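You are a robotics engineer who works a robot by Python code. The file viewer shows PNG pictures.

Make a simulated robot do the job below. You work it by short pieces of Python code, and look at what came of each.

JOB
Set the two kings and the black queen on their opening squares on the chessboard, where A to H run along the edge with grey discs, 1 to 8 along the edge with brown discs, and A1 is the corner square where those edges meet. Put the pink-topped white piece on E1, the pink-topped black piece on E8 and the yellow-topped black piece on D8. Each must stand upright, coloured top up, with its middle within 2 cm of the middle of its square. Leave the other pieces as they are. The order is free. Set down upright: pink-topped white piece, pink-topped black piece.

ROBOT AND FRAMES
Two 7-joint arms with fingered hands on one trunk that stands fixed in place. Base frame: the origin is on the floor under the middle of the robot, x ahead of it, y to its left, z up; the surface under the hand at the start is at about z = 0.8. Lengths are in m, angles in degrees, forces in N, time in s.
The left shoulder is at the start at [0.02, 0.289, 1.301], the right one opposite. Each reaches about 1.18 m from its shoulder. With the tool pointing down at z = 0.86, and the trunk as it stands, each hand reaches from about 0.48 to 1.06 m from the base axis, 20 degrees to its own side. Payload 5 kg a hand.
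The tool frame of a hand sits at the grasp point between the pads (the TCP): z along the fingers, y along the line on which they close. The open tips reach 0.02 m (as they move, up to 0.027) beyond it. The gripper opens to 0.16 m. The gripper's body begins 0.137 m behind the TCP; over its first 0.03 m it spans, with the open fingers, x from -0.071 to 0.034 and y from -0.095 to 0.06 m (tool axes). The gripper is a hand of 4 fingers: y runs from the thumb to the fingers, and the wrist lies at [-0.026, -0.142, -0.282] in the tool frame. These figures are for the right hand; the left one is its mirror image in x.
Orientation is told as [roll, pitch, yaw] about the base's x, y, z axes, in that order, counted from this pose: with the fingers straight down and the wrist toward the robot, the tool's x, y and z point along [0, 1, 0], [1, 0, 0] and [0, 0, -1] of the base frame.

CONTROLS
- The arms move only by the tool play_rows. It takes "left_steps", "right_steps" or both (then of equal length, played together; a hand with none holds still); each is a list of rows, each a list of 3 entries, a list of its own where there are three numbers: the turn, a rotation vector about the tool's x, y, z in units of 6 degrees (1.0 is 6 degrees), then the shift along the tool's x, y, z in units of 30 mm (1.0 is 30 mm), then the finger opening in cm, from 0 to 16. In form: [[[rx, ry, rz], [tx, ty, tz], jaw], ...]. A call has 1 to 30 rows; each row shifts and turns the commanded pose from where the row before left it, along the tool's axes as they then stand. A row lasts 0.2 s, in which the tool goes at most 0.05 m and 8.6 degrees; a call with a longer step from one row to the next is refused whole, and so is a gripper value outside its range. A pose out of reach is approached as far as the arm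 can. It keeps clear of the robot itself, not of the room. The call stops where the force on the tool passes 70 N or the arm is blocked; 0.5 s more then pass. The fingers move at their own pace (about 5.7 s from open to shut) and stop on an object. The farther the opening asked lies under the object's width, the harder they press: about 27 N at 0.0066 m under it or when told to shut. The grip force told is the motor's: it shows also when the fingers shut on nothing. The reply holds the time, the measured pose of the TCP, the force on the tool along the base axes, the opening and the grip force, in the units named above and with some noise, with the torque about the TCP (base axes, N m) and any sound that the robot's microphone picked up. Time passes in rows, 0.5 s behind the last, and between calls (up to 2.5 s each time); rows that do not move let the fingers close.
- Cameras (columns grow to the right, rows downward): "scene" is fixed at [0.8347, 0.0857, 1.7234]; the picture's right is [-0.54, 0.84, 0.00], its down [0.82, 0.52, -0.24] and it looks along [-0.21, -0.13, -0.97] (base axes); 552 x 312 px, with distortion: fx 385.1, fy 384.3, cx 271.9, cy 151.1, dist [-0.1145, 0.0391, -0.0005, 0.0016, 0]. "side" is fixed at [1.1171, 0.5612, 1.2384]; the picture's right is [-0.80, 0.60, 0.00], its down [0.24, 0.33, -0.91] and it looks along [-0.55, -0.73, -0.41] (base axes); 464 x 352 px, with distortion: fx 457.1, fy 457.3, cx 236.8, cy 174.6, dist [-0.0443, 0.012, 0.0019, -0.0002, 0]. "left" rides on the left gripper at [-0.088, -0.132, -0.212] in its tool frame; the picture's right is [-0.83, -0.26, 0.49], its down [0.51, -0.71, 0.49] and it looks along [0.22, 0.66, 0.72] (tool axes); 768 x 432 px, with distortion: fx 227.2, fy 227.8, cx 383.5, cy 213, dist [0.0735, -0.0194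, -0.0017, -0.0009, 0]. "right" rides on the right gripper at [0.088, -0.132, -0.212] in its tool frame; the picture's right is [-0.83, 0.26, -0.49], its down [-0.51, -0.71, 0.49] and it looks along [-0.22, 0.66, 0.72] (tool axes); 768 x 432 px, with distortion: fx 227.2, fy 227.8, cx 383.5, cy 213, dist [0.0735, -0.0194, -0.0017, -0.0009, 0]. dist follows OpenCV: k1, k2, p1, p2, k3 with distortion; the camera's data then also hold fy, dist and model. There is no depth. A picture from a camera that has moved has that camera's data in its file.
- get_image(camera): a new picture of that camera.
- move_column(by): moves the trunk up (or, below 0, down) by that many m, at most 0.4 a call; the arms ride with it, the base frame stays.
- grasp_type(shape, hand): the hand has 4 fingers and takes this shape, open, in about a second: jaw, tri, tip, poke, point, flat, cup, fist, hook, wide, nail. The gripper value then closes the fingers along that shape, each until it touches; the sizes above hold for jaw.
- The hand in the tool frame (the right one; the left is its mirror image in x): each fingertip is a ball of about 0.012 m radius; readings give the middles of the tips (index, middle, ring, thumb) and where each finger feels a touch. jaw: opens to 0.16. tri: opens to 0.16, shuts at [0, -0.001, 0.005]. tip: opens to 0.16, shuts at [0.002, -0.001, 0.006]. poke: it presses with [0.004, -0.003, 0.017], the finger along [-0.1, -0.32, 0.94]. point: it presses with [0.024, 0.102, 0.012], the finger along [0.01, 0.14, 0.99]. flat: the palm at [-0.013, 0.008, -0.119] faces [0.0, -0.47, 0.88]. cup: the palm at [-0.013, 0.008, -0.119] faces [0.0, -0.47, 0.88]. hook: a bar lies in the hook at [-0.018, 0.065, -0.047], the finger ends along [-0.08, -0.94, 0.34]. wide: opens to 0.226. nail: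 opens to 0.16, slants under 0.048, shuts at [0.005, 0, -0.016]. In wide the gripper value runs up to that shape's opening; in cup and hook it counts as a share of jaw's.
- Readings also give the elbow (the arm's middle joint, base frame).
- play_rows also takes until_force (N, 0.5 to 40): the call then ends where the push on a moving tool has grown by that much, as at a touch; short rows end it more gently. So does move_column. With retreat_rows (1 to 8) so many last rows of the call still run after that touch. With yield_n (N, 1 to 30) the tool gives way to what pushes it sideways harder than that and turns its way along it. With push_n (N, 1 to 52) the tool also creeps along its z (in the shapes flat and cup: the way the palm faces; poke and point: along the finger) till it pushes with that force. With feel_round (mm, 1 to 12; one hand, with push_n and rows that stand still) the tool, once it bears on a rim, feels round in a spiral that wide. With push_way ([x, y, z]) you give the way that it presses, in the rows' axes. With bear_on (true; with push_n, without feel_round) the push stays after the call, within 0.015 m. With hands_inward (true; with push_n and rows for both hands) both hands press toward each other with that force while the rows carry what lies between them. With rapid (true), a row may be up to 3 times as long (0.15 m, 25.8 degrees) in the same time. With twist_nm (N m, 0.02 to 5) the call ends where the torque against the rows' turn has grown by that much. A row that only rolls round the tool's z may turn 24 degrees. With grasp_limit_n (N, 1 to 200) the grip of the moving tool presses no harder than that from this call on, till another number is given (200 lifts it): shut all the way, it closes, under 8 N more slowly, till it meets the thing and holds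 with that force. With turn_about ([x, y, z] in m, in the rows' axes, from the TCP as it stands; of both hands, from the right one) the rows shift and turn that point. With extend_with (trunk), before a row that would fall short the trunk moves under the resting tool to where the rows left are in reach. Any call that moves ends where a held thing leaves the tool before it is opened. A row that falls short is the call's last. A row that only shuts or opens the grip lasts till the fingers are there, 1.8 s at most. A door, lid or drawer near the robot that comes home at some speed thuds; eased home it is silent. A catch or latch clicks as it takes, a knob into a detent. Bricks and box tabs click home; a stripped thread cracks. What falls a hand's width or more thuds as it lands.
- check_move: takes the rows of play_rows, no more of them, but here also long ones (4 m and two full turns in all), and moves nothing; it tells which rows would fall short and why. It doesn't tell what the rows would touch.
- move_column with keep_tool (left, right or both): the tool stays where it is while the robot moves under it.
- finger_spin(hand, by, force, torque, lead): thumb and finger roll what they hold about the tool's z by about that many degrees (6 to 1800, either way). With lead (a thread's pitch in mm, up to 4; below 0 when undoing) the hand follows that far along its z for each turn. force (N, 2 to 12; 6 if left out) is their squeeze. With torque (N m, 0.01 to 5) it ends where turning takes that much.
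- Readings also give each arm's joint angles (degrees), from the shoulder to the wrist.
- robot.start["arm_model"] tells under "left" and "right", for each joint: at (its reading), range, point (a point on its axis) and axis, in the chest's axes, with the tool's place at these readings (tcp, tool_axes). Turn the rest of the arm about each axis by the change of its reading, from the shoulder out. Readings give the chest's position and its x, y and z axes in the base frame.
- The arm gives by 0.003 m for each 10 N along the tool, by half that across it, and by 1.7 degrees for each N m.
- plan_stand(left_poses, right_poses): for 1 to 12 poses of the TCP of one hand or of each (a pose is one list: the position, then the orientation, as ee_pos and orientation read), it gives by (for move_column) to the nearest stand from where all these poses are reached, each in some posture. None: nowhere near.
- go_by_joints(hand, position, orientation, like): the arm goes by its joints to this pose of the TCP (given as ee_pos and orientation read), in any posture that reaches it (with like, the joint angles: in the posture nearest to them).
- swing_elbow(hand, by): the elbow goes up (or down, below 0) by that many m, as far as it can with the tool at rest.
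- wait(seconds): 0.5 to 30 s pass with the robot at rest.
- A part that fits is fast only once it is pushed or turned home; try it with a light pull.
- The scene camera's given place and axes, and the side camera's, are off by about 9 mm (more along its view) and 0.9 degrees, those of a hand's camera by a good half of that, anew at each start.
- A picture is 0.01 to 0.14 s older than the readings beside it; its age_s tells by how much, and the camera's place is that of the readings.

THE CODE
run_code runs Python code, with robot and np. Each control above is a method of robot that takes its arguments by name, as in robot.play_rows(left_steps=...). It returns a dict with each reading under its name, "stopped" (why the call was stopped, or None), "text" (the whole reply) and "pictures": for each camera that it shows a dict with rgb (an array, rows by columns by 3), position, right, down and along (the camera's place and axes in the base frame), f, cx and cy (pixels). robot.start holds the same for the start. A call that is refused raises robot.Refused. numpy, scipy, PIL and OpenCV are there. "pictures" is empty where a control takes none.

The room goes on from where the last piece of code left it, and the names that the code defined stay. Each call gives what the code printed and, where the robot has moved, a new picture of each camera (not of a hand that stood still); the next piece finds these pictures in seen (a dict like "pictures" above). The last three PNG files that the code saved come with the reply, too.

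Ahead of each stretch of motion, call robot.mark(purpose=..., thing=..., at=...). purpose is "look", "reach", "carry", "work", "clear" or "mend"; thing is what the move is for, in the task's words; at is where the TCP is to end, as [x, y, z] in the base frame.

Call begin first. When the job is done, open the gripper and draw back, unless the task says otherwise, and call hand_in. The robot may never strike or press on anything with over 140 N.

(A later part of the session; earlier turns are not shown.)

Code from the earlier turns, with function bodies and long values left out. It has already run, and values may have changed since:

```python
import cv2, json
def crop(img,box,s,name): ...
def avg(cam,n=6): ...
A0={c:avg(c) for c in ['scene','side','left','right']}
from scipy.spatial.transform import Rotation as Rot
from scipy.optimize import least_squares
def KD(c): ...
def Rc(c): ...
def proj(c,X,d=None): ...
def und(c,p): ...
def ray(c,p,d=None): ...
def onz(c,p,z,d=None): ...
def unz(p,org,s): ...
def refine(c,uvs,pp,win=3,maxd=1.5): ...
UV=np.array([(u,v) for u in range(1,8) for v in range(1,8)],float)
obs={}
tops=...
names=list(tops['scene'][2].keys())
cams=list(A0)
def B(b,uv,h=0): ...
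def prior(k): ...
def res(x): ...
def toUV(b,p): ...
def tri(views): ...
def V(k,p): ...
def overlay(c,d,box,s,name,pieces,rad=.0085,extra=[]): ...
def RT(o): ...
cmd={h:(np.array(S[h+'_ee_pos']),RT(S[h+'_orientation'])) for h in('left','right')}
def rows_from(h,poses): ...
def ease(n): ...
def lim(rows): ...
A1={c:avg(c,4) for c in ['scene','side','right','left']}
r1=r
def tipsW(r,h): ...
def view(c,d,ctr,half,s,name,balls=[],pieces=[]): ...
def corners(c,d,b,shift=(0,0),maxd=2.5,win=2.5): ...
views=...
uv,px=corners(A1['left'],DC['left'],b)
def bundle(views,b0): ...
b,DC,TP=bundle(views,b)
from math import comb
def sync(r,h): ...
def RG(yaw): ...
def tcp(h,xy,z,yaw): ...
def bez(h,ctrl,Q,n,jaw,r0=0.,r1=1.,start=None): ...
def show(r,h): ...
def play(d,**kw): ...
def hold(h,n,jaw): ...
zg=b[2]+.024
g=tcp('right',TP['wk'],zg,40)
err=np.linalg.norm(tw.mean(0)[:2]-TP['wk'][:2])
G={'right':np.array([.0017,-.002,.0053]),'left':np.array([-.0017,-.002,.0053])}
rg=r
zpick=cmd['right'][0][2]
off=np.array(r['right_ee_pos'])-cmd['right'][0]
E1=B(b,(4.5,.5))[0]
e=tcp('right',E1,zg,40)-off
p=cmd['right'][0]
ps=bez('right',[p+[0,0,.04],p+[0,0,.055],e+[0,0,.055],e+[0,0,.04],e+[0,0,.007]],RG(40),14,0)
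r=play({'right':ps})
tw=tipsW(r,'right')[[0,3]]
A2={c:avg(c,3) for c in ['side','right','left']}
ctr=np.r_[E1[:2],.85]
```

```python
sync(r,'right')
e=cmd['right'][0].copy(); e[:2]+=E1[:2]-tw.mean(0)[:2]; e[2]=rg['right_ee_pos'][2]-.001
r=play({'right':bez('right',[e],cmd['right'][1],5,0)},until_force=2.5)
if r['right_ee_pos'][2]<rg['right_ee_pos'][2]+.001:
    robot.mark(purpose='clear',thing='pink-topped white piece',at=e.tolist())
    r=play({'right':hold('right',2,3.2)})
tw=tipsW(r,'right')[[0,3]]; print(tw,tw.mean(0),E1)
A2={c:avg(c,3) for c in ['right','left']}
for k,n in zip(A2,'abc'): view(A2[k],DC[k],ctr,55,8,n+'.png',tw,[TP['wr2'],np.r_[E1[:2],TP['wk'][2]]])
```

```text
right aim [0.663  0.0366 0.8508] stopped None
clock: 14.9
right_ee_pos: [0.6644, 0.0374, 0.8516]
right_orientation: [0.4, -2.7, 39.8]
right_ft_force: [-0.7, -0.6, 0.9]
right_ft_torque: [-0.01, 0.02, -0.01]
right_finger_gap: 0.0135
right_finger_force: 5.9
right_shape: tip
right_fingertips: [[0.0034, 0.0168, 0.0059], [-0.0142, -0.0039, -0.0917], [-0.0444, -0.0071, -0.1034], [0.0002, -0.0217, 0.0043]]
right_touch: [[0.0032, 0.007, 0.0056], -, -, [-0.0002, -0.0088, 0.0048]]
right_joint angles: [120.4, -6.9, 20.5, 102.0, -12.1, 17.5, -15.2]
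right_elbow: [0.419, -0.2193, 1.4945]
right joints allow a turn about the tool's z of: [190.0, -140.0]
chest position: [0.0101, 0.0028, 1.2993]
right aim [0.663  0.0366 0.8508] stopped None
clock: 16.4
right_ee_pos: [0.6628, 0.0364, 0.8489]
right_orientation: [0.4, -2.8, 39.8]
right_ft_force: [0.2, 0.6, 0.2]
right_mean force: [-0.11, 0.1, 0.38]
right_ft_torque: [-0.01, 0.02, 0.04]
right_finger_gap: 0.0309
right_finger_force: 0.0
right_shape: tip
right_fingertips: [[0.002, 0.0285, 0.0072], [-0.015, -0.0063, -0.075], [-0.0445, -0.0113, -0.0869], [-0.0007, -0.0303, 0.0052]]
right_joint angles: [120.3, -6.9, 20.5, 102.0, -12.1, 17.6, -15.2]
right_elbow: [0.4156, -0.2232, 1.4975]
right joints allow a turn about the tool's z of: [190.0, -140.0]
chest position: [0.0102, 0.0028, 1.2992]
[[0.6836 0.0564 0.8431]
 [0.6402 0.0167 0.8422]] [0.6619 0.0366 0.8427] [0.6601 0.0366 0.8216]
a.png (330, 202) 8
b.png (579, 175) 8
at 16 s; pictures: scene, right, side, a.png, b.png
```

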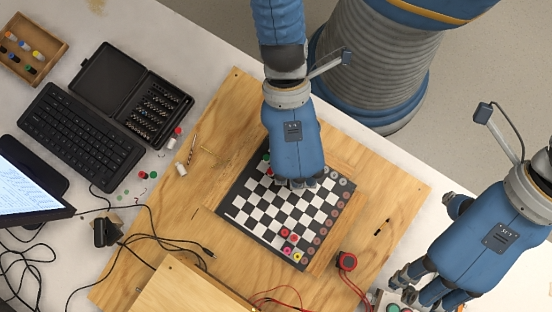

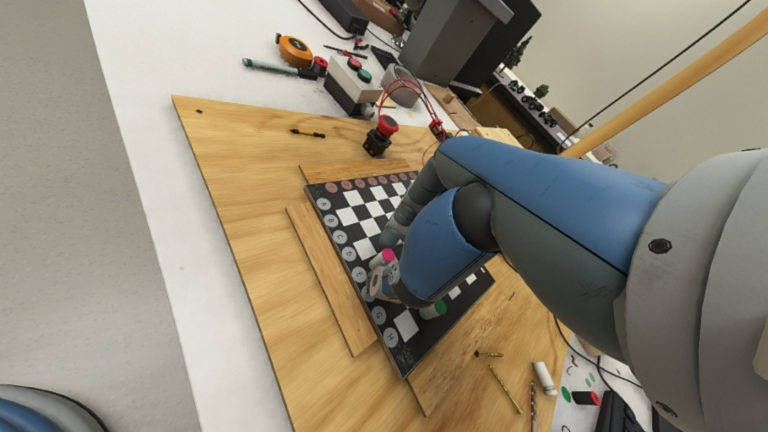

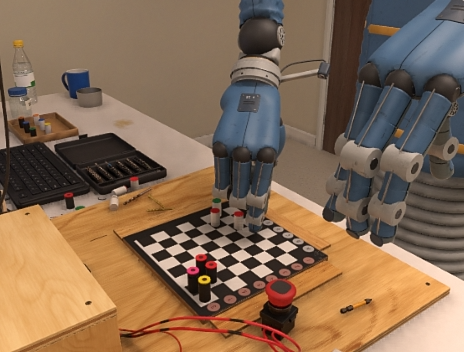

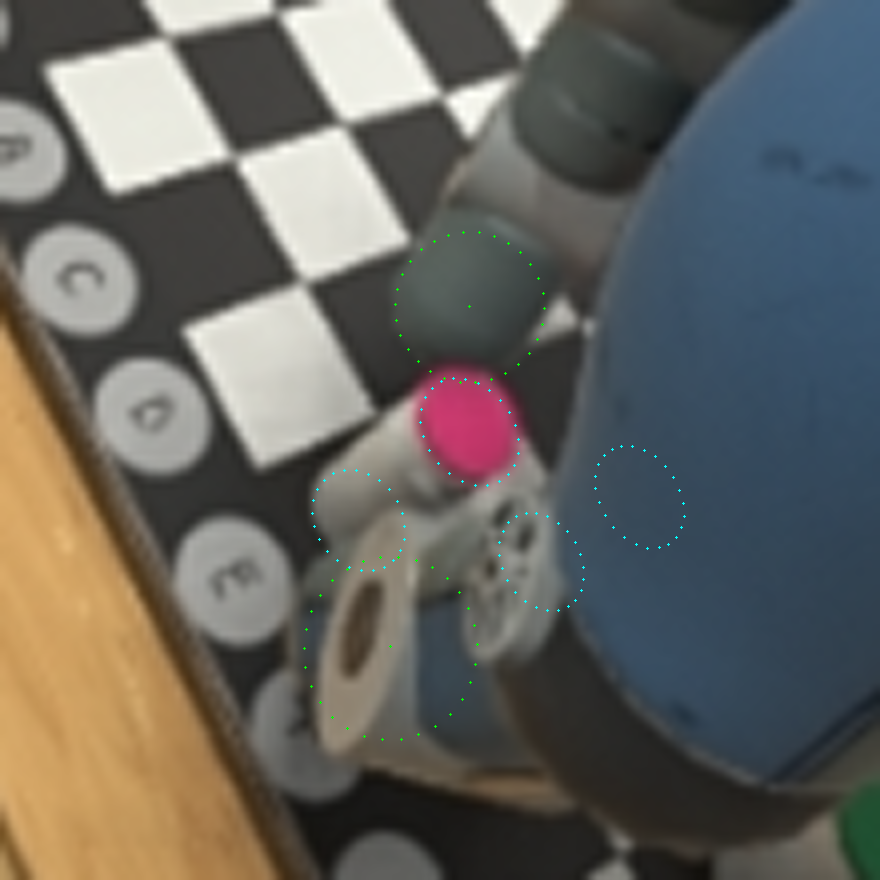

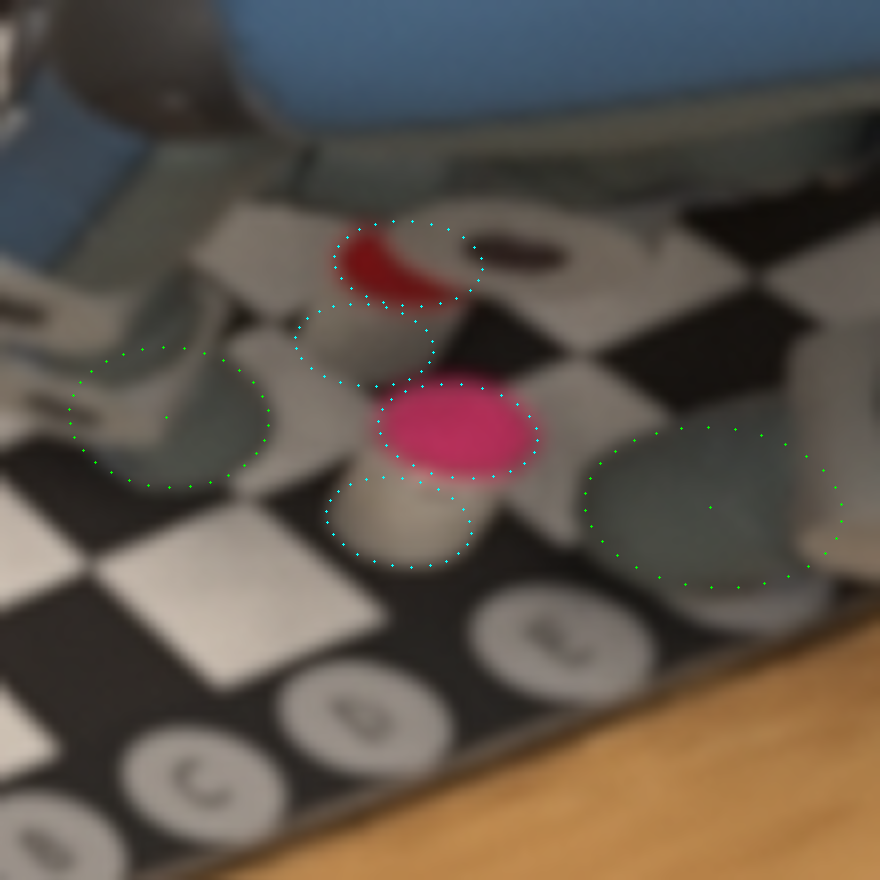

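```python
sync(r,'right'); p=cmd['right'][0]; park=np.array([.70,-.26,1.0])
robot.mark(purpose='clear',thing='pink-topped white piece',at=park.tolist())
ps=bez('right',[p+[0,0,.06],p+[0,0,.10],p+[0,0,.12],p+[0,0,.15],park],RT([0,0,30]),14,3.2,.2,1)
print(lim(rows_from('right',ps)))
r=play({'right':ps})
hov=tcp('left',TP['bq'],.885,-15)
robot.mark(purpose='reach',thing='yellow-topped black piece',at=tcp('left',TP['bq'],zg,-15).tolist())
r=robot.grasp_type(shape='tip',hand='left'); sync(r,'left')
ps=bez('left',[[hov[0],hov[1],1.01],hov],RG(-15),23,3.0)
print(lim(rows_from('left',ps)),robot.check_move(left_steps=rows_from('left',ps))['text'])
r=play({'left':ps}); r3=r
tw=tipsW(r,'left')[[0,3]]; print(tw,tw.mean(0),TP['bq'])
A3={c:avg(c,4) for c in ['side','right','left','scene']}
ctr=np.r_[TP['bq'][:2],.86]
for k,n in zip(A3,'abc'): view(A3[k],DC[k],ctr,55,8,n+'.png',tw,TP.values())
```

```text
(np.float64(1.3578996247194535), np.float64(0.04326916014123255))
right aim [ 0.7  -0.26  1.  ] stopped None
clock: 20.5
right_ee_pos: [0.7014, -0.2587, 1.0017]
right_orientation: [-0.2, -0.2, 30.6]
right_ft_force: [-0.1, 0.6, 0.2]
right_ft_torque: [-0.02, 0.03, 0.0]
right_finger_gap: 0.0311
right_finger_force: 0.1
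right_shape: tip
right_fingertips: [[0.002, 0.0285, 0.0072], [-0.0147, -0.0068, -0.0738], [-0.0445, -0.0113, -0.0869], [-0.0007, -0.0303, 0.0052]]
right_joint angles: [138.6, 24.4, 12.0, 107.6, -22.1, -3.1, -22.9]
right_elbow: [0.3179, -0.4672, 1.5858]
right joints allow a turn about the tool's z of: [50.0, -170.0]
chest position: [0.0106, 0.0016, 1.301]
(np.float64(0.9987169985595239), np.float64(0.0190035174431061)) every row is in reach
left fingertips at the last pose, as now bent (base frame): [[0.93, 0.117, 0.892], [0.838, 0.158, 0.964], [0.838, 0.188, 0.973], [0.752, 0.164, 0.884]]
left aim [0.8435 0.1407 0.8904] stopped None
clock: 27.5
left_ee_pos: [0.8418, 0.1406, 0.8917]
left_orientation: [0.1, -2.8, -15.2]
left_ft_force: [-1.0, -0.4, 0.2]
left_ft_torque: [-0.02, -0.03, 0.03]
left_finger_gap: 0.0305
left_finger_force: 0.0
left_shape: tip
left_fingertips: [[-0.0028, 0.0269, 0.0071], [0.0161, -0.0057, -0.0721], [0.0449, -0.0109, -0.0865], [0.0003, -0.0284, 0.0039]]
left_joint angles: [119.0, -1.4, 8.9, 84.2, -7.7, 4.6, -4.4]
left_elbow: [0.4254, 0.2719, 1.4895]
left joints allow a turn about the tool's z of: [80.0, -20.0]
chest position: [0.0117, -0.0008, 1.2996]
[[0.8673 0.1308 0.8859]
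 [0.8147 0.1483 0.8864]] [0.841  0.1395 0.8862] [0.8413 0.1395 0.8553]
a.png (148, 221) 8
b.png (234, 46) 8
c.png (337, 214) 8
at 28 s; pictures: scene, right, left, side, a.png, b.png, c.png
```

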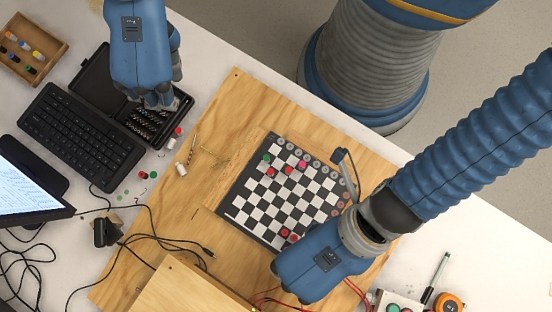

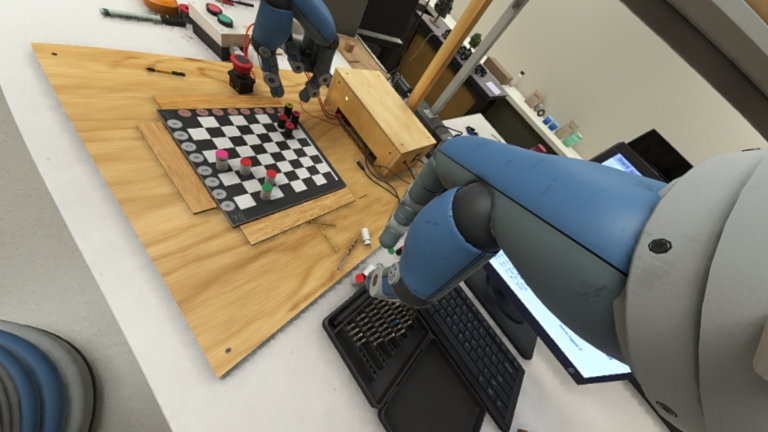

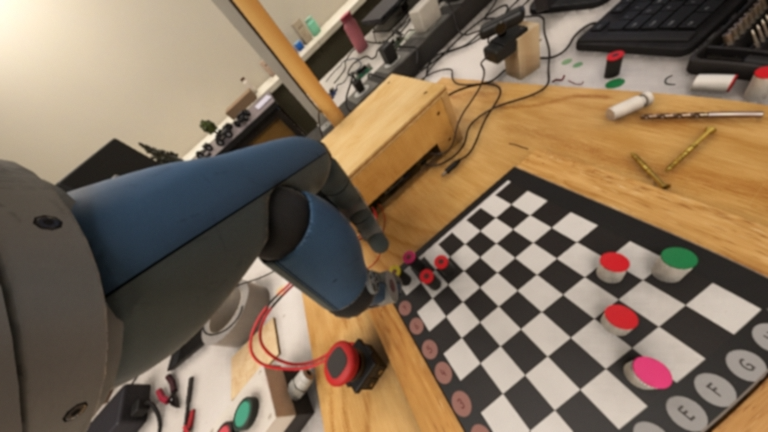

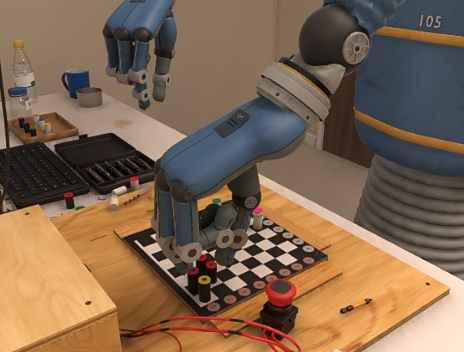

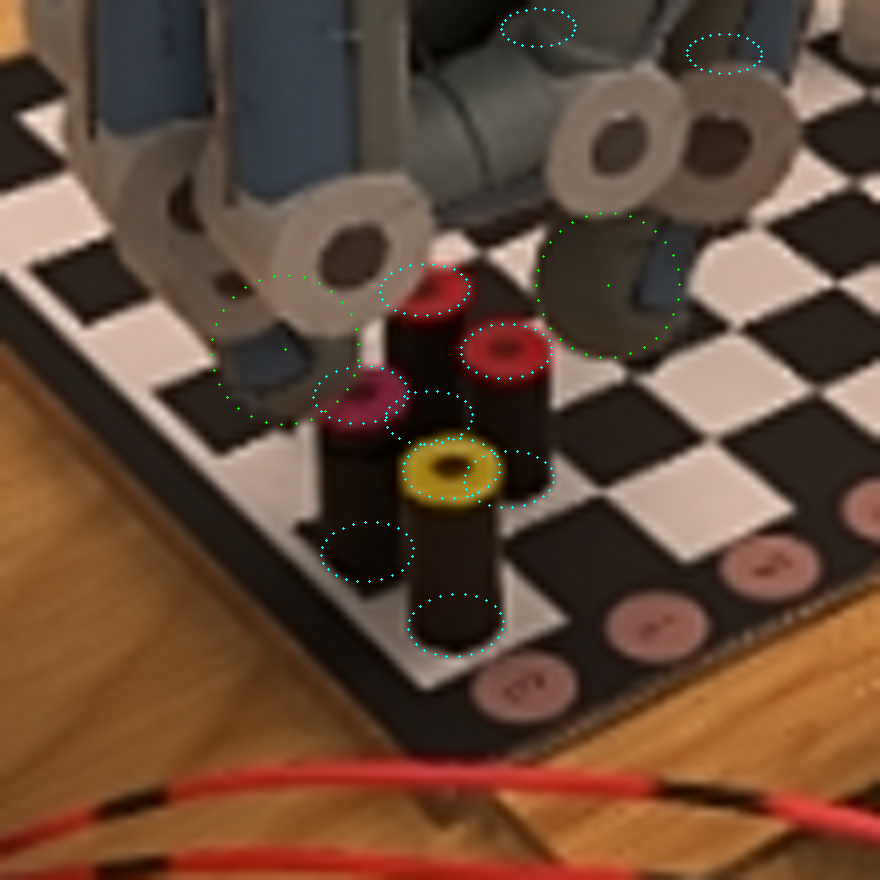

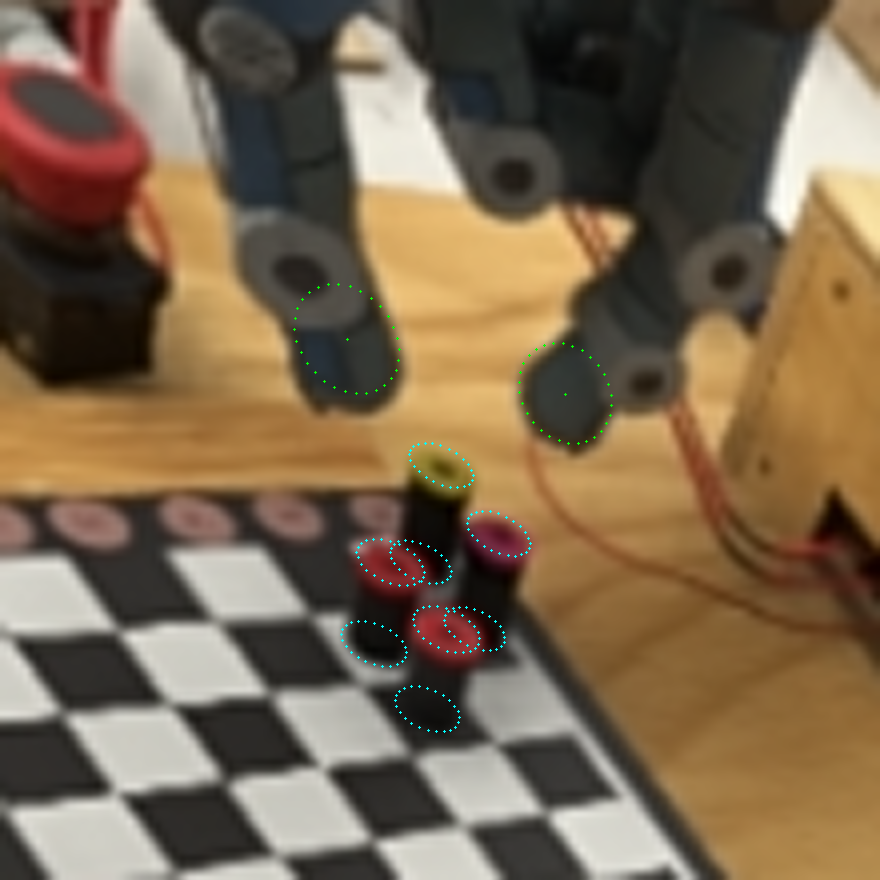

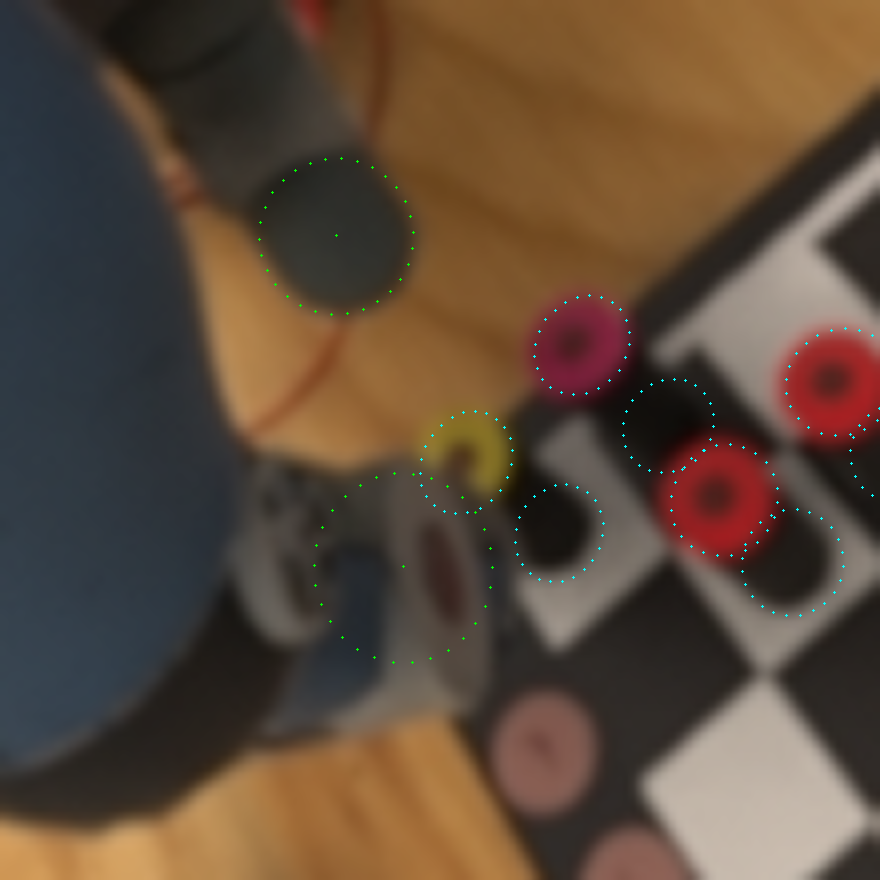

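```python
D8=B(b,(3.5,7.5))[0]; E8=B(b,(4.5,7.5))[0]
sync(r3,'left')
def clear(xy,yaw,others):
    p=tcp('left',xy,zg,yaw); T=p+np.array([[-.0028,.0269,.007],[.0003,-.0295,.004]])@RG(yaw).T
    return [round(1000*min(np.linalg.norm(t[:2]-o[:2])-.021 for o in others),1) for t in T]
for nm,xy,ys,oth in [('Q',TP['bq'],[-15,-8,0],[TP[k] for k in('bk','br1','br2')]),('D8',D8,[0,8,15],[TP[k] for k in('bk','br1','br2')]),('K',TP['bk'],[-55,-65,-75],[TP['br1'],TP['br2'],D8]),('E8',E8,[-25,-15,0],[TP['br1'],D8])]:
    for y in ys:
        p=tcp('left',xy,zg,y)
        print(nm,y,clear(xy,y,oth),robot.check_move(left_steps=rows_from('left',[(p+[0,0,.05],RG(y),3),(p,RG(y),3)]))['text'].split('\n')[0])
```

```text
Q -15 [np.float64(10.3), np.float64(16.1)] every row is in reach
Q -8 [np.float64(13.0), np.float64(12.7)] every row is in reach
Q 0 [np.float64(15.9), np.float64(8.9)] every row is in reach
D8 0 [np.float64(37.2), np.float64(3.1)] every row is in reach
D8 8 [np.float64(33.5), np.float64(6.9)] every row is in reach
D8 15 [np.float64(30.1), np.float64(10.2)] every row is in reach
K -55 [np.float64(13.8), np.float64(10.2)] every row is in reach
K -65 [np.float64(9.3), np.float64(14.5)] every row is in reach
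K -75 [np.float64(5.6), np.float64(18.5)] every row is in reach
E8 -25 [np.float64(25.4), np.float64(5.9)] every row is in reach
E8 -15 [np.float64(22.7), np.float64(9.8)] every row is in reach
E8 0 [np.float64(18.2), np.float64(15.1)] every row is in reach
at 28 s; pictures: scene, side
```

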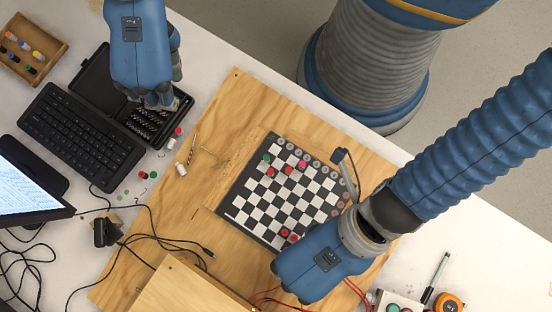

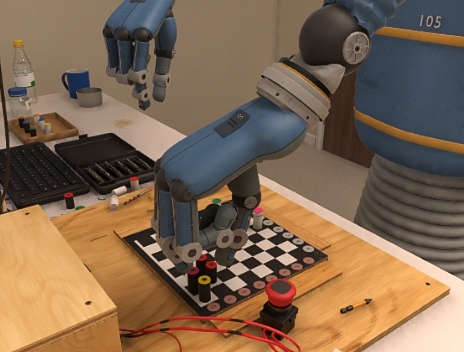

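```python
def pick(n,yaw):
    global tw
    g=tcp('left',TP[n],zg,yaw)
    r=play({'left':bez('left',[g+[0,0,.025],g],RG(yaw),7,3.0,0,.6)})
    c=np.array(r['left_ee_pos'])+RT(r['left_orientation'])@G['left']; err=np.linalg.norm(c[:2]-TP[n][:2]); print(c,TP[n],err)
    if err<.0022 and not r['stopped']:
        r=play({'left':hold('left',2,0)},grasp_limit_n=6)
    tw=tipsW(r,'left')[[0,3]]; print(tw,tw.mean(0))
    return r
def look(xy,pieces):
    global A3
    A3={c:avg(c,3) for c in ['side','right','left']}
    for k,n in zip(A3,'abc'): view(A3[k],DC[k],np.r_[xy[:2],.85],50,8,n+'.png',tw,pieces)
r=rg=pick('bq',-10); look(TP['bq'],TP.values())
```

```text
left aim [0.8434 0.1408 0.851 ] stopped None
clock: 29.3
left_ee_pos: [0.8447, 0.1406, 0.8504]
left_orientation: [-0.2, -2.3, -10.1]
left_ft_force: [-0.1, 0.3, -0.4]
left_ft_torque: [-0.02, 0.03, 0.03]
left_finger_gap: 0.0305
left_finger_force: 0.0
left_shape: tip
left_fingertips: [[-0.0028, 0.0269, 0.0071], [0.0161, -0.0057, -0.0721], [0.0449, -0.0109, -0.0865], [0.0003, -0.0284, 0.0039]]
left_joint angles: [115.4, -6.1, 4.8, 82.1, -2.6, 6.6, -0.4]
left_elbow: [0.4342, 0.2378, 1.4602]
left joints allow a turn about the tool's z of: [80.0, -20.0]
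chest position: [0.012, -0.001, 1.2996]
[0.8426 0.1392 0.845 ] [0.8413 0.1395 0.8553] 0.0013343544999409617
left aim [0.8434 0.1408 0.851 ] stopped None
clock: 31.1
left_ee_pos: [0.8431, 0.1411, 0.851]
left_orientation: [-0.2, -2.3, -10.1]
left_ft_force: [-0.1, 0.2, 0.7]
left_mean force: [0.05, -0.02, 0.28]
left_ft_torque: [0.02, 0.0, 0.0]
left_finger_gap: 0.0126
left_finger_force: 6.1
left_shape: tip
left_fingertips: [[-0.0034, 0.0166, 0.0059], [0.0148, -0.0052, -0.0856], [0.046, -0.0104, -0.098], [0.0003, -0.0221, 0.0033]]
left_touch: [[-0.0011, 0.006, 0.0057], -, -, [0.001, -0.0097, 0.0049]]
left_joint angles: [115.4, -6.1, 4.8, 82.2, -2.6, 6.7, -0.4]
left_elbow: [0.4355, 0.241, 1.46]
left joints allow a turn about the tool's z of: [80.0, -20.0]
chest position: [0.0118, -0.001, 1.2996]
[[0.8591 0.1348 0.8458]
 [0.8215 0.1452 0.8468]] [0.8403 0.14   0.8463]
a.png (154, 232) 8
b.png (238, 55) 8
c.png (330, 210) 8
at 31 s; pictures: scene, left, side, a.png, b.png, c.png
```

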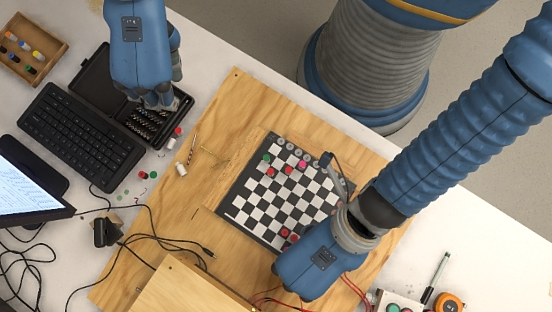

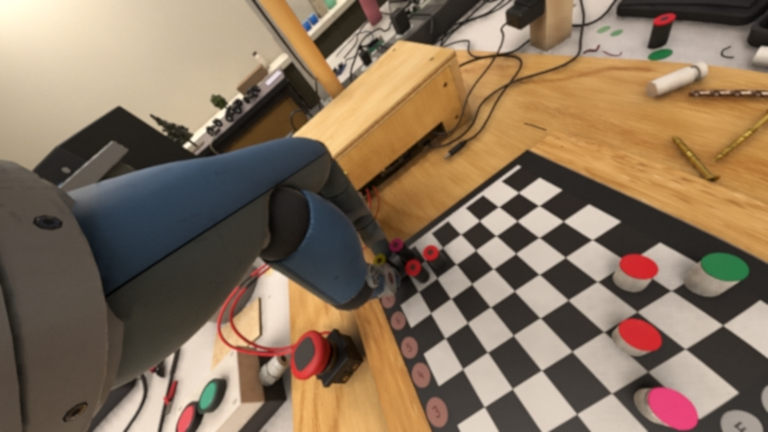

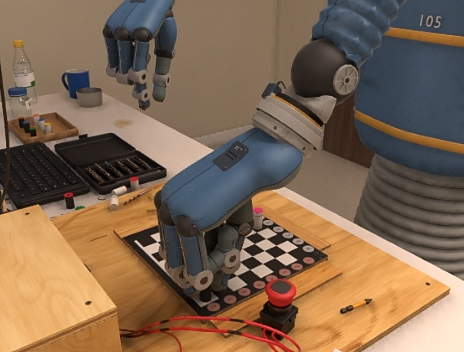

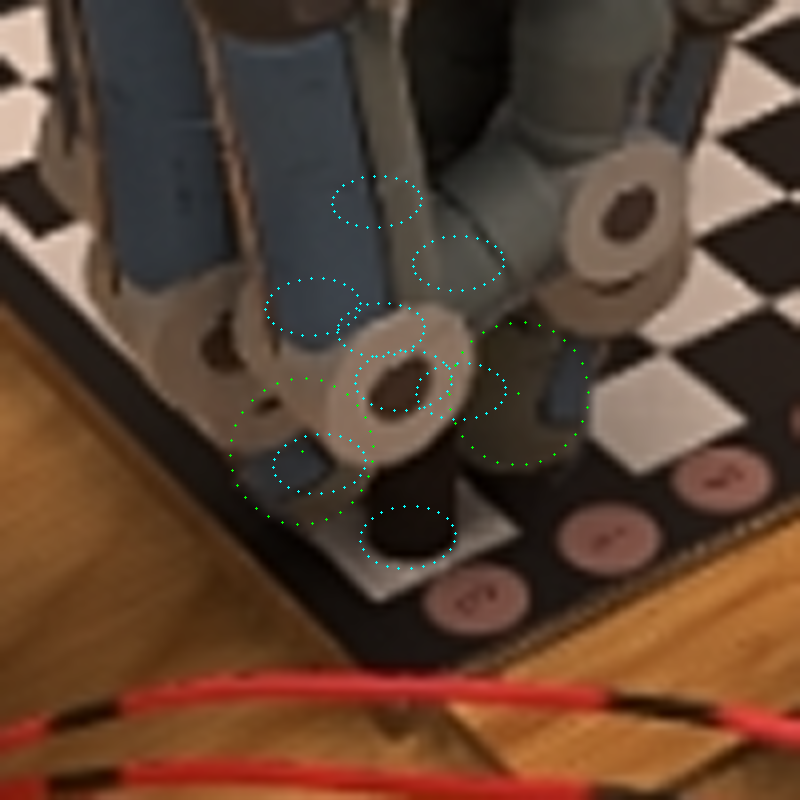

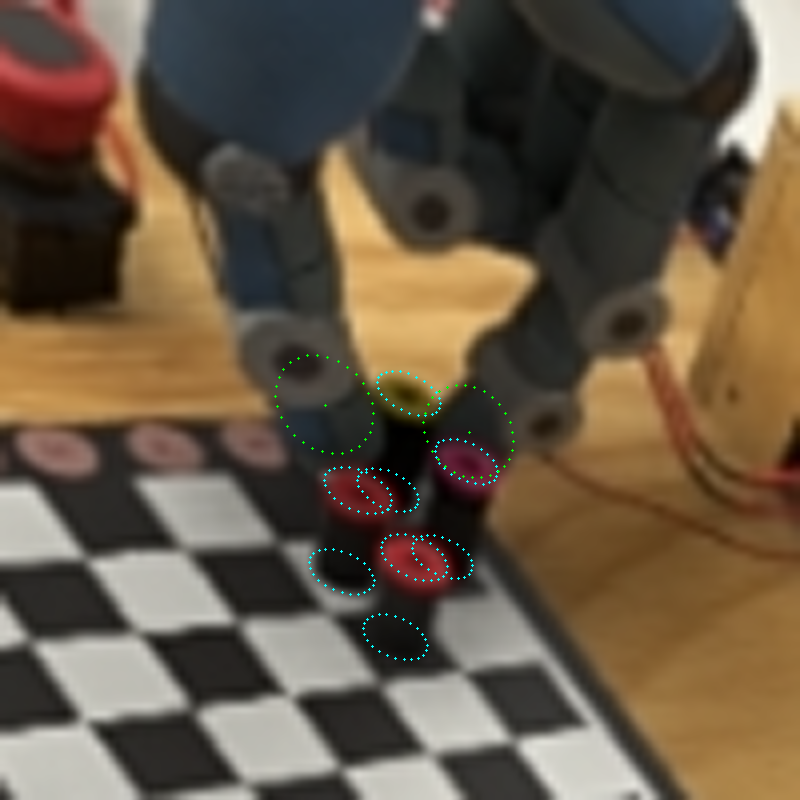

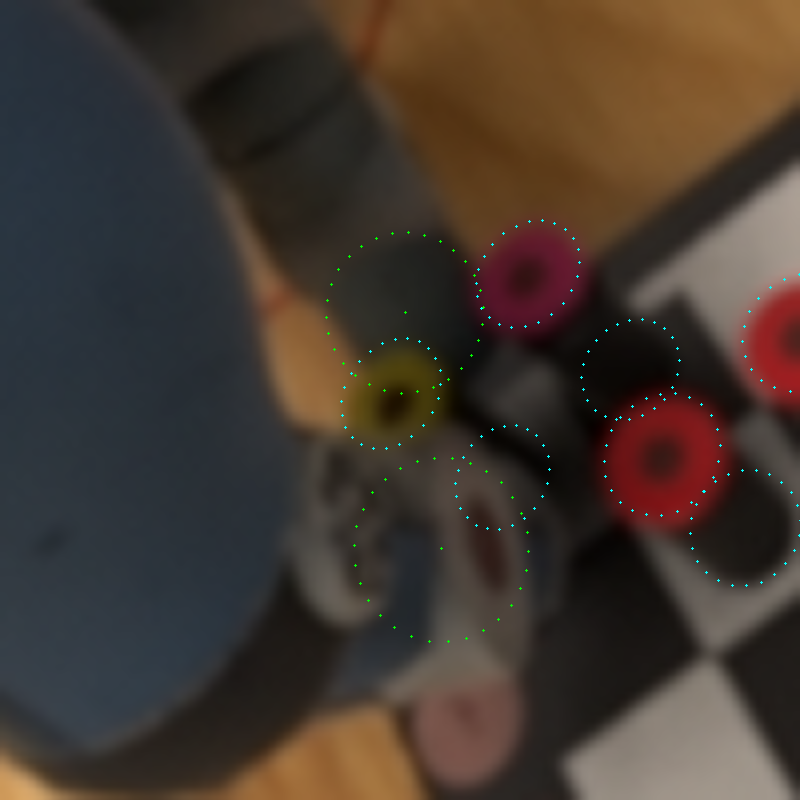

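```python
def arch(h,e,Q,ztop,n,jaw,rad=.02):
    p,R=cmd[h]; d=e[:2]-p[:2]; D=np.linalg.norm(d); a=np.linspace(0,np.pi/2,30)
    s=np.r_[0,rad*(1-np.cos(a)),D-rad+rad*np.sin(a),D]; z=np.r_[p[2],ztop-rad+rad*np.sin(a),ztop-rad+rad*np.cos(a),e[2]]
    rv=Rot.from_matrix(Q@R.T).as_rotvec(); w=np.hypot(1,.13*np.linalg.norm(rv)/D)
    L=np.r_[0,np.cumsum(np.hypot(np.diff(s)*w,np.diff(z)))]; L/=L[-1]; out=[]
    v=np.minimum(1,np.minimum(np.arange(1,n+1),np.arange(n,0,-1))/3.); 
    for t in np.cumsum(v)/v.sum():
        f=np.interp(t,L,s)/D
        out.append((np.r_[p[:2]+f*d,np.interp(t,L,z)],Rot.from_rotvec(rv*f).as_matrix()@R,jaw))
    return out
e=tcp('left',D8,zg,10)
robot.mark(purpose='carry',thing='yellow-topped black piece',at=e.tolist())
ps=arch('left',e+[0,0,.007],RG(10),e[2]+.06,17,0)
ck=robot.check_move(left_steps=rows_from('left',ps))['text']; print(lim(rows_from('left',ps)),ck)
if ck.startswith('every row'):
    r=play({'left':ps}); tw=tipsW(r,'left')[[0,3]]; print(tw,tw.mean(0),D8)
    look(D8,[TP['bk'],TP['br1'],TP['br2'],np.r_[D8[:2],TP['bq'][2]+.007]])
```

```text
(np.float64(2.73822755197918), np.float64(0.012285545841583919)) every row is in reach
left fingertips at the last pose, as now bent (base frame): [[0.856, 0.062, 0.853], [0.827, 0.076, 0.944], [0.818, 0.105, 0.955], [0.818, 0.059, 0.853]]
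left aim [0.839  0.0636 0.858 ] stopped None
clock: 37.0
left_ee_pos: [0.8389, 0.0626, 0.8595]
left_orientation: [-0.1, -2.2, 10.0]
left_ft_force: [-0.1, 0.1, -0.8]
left_ft_torque: [-0.01, -0.03, -0.01]
left_finger_gap: 0.0109
left_finger_force: 5.9
left_shape: tip
left_fingertips: [[-0.0034, 0.0172, 0.0073], [0.0155, -0.0033, -0.0918], [0.0457, -0.0071, -0.1039], [-0.0006, -0.021, 0.0048]]
left_touch: [[-0.0011, 0.0068, 0.0073], -, -, [-0.0002, -0.0086, 0.0045]]
left_joint angles: [112.4, -5.2, 23.5, 78.7, 77.3, 30.7, -69.7]
left_elbow: [0.4432, 0.2366, 1.4379]
left joints allow a turn about the tool's z of: [100.0, -70.0]
chest position: [0.0112, -0.002, 1.3011]
[[0.8567 0.0623 0.8529]
 [0.8185 0.0584 0.8539]] [0.8376 0.0603 0.8534] [0.8376 0.0616 0.8216]
a.png (126, 204) 8
b.png (256, 82) 8
c.png (335, 214) 8
at 37 s; pictures: scene, left, side, a.png, b.png, c.png
```

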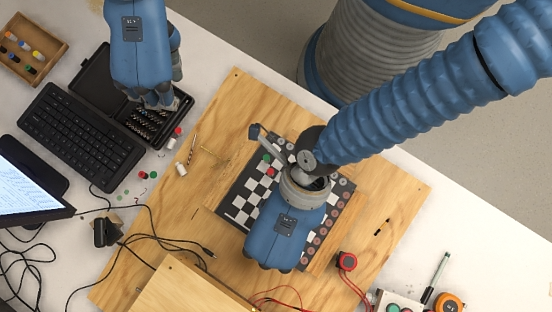

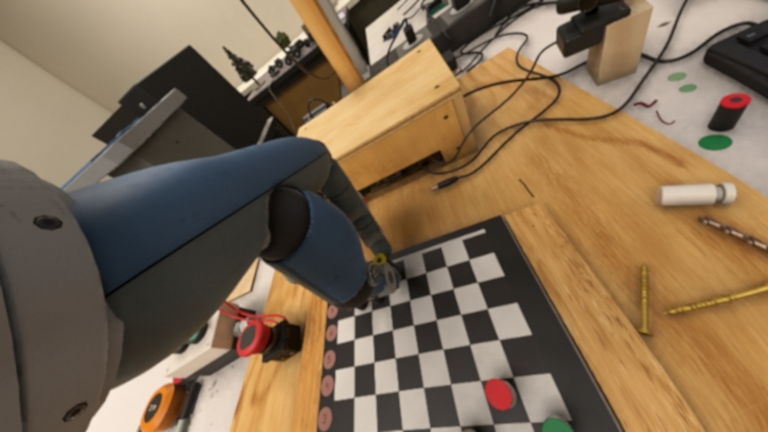

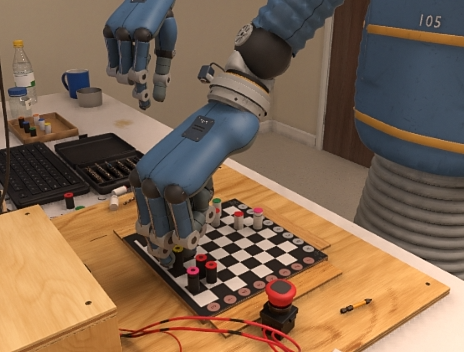

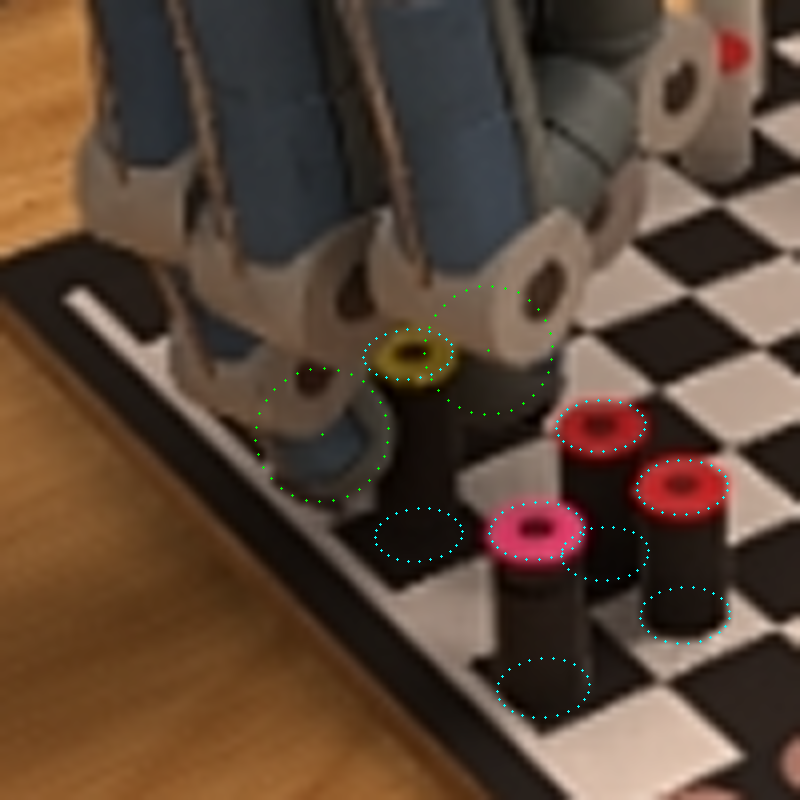

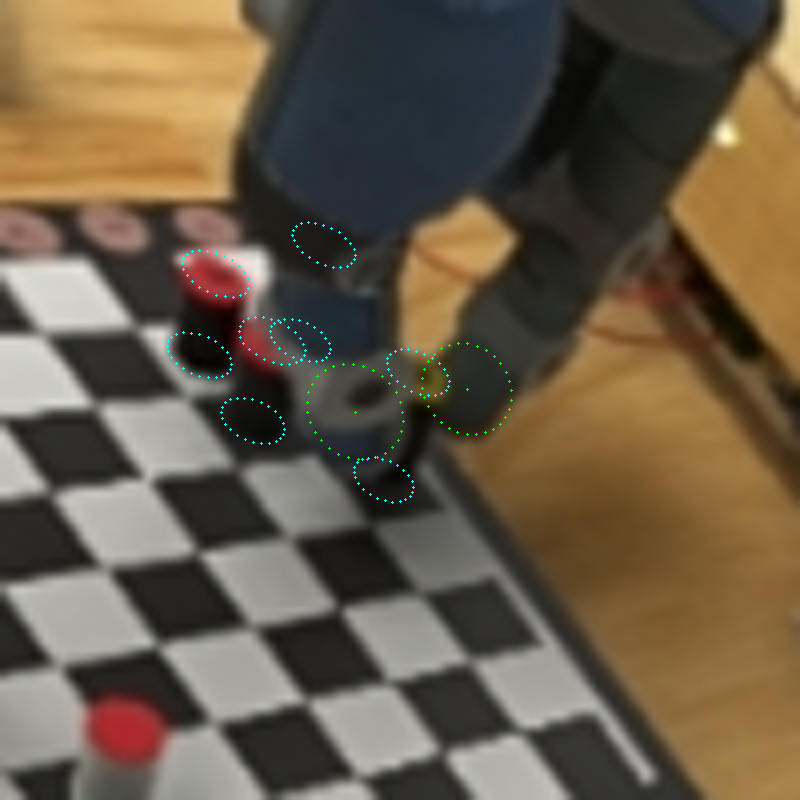

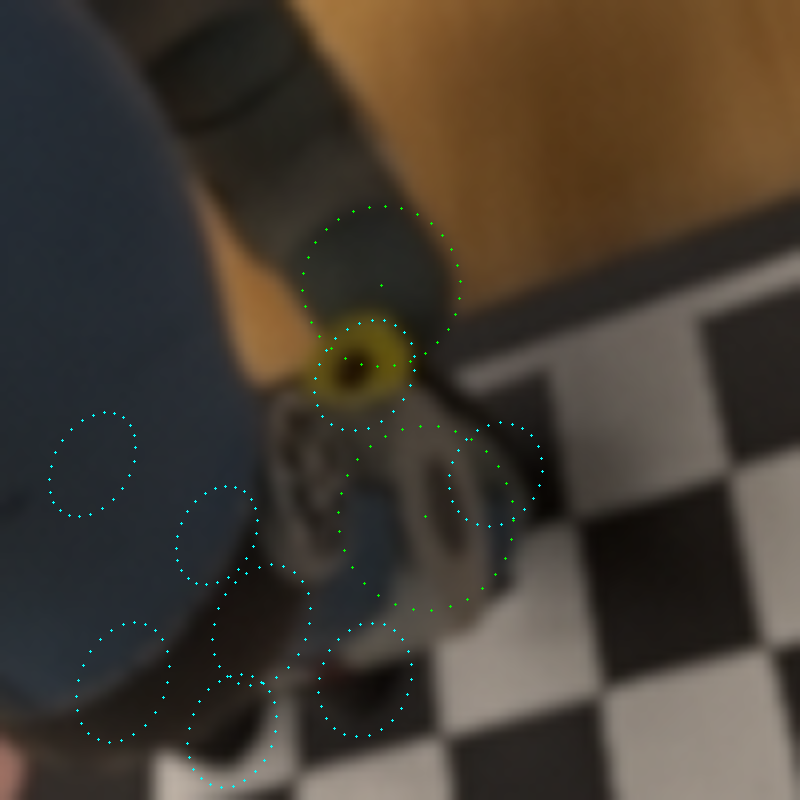

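```python
def place(r,rg,xy,thing):
    global tw
    sync(r,'left'); t=tipsW(r,'left')[[0,3]].mean(0); z0=tipsW(rg,'left')[[0,3]].mean(0)[2]
    e=cmd['left'][0].copy(); e[:2]+=.5*(xy[:2]-t[:2]); e[2]+=z0-t[2]-.0008
    r=play({'left':bez('left',[e],cmd['left'][1],5,0)},until_force=2.5)
    t=tipsW(r,'left')[[0,3]].mean(0); print('tips',t,z0)
    if t[2]<z0+.0012:
        robot.mark(purpose='clear',thing=thing,at=e.tolist())
        r=play({'left':hold('left',2,3.0)})
    tw=tipsW(r,'left')[[0,3]]; print(tw,tw.mean(0),xy)
    return r
r=place(r,rg,D8,'yellow-topped black piece')
look(D8,[TP['bk'],TP['br1'],TP['br2'],np.r_[D8[:2],TP['bq'][2]]])
```

```text
left aim [0.8389 0.0632 0.8516] stopped None
clock: 38.5
left_ee_pos: [0.841, 0.0645, 0.8508]
left_orientation: [-0.1, -2.2, 10.0]
left_ft_force: [0.2, -0.4, 1.2]
left_ft_torque: [0.01, -0.04, 0.03]
left_finger_gap: 0.0109
left_finger_force: 5.5
left_shape: tip
left_fingertips: [[-0.0034, 0.0172, 0.0073], [0.0155, -0.0033, -0.0918], [0.0457, -0.0071, -0.1039], [-0.0006, -0.021, 0.0048]]
left_touch: [[-0.0011, 0.0066, 0.0071], -, -, [0.0, -0.0091, 0.0047]]
left_joint angles: [111.6, -5.4, 23.3, 78.2, 76.6, 30.6, -69.2]
left_elbow: [0.4437, 0.2361, 1.4319]
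left joints allow a turn about the tool's z of: [100.0, -70.0]
chest position: [0.011, -0.0021, 1.3011]
tips [0.8397 0.0622 0.8447] 0.8462987775061668
left aim [0.8389 0.0632 0.8516] stopped None
clock: 40.3
left_ee_pos: [0.8404, 0.064, 0.8501]
left_orientation: [-0.1, -2.2, 10.0]
left_ft_force: [0.1, -0.1, 0.3]
left_mean force: [0.35, 0.0, 0.44]
left_ft_torque: [-0.03, 0.01, -0.01]
left_finger_gap: 0.028
left_finger_force: 0.0
left_shape: tip
left_fingertips: [[-0.0014, 0.0274, 0.007], [0.015, -0.0051, -0.0744], [0.0453, -0.0112, -0.0867], [0.0006, -0.0294, 0.0051]]
left_joint angles: [111.5, -5.4, 23.3, 78.2, 76.5, 30.6, -69.1]
left_elbow: [0.4479, 0.2327, 1.4345]
left joints allow a turn about the tool's z of: [100.0, -70.0]
chest position: [0.0112, -0.0021, 1.3011]
[[0.8679 0.0674 0.8442]
 [0.8116 0.0595 0.8439]] [0.8397 0.0635 0.844 ] [0.8376 0.0616 0.8216]
a.png (126, 204) 8
b.png (256, 82) 8
c.png (330, 211) 8
at 40 s; pictures: scene, left, side, a.png, b.png, c.png
```

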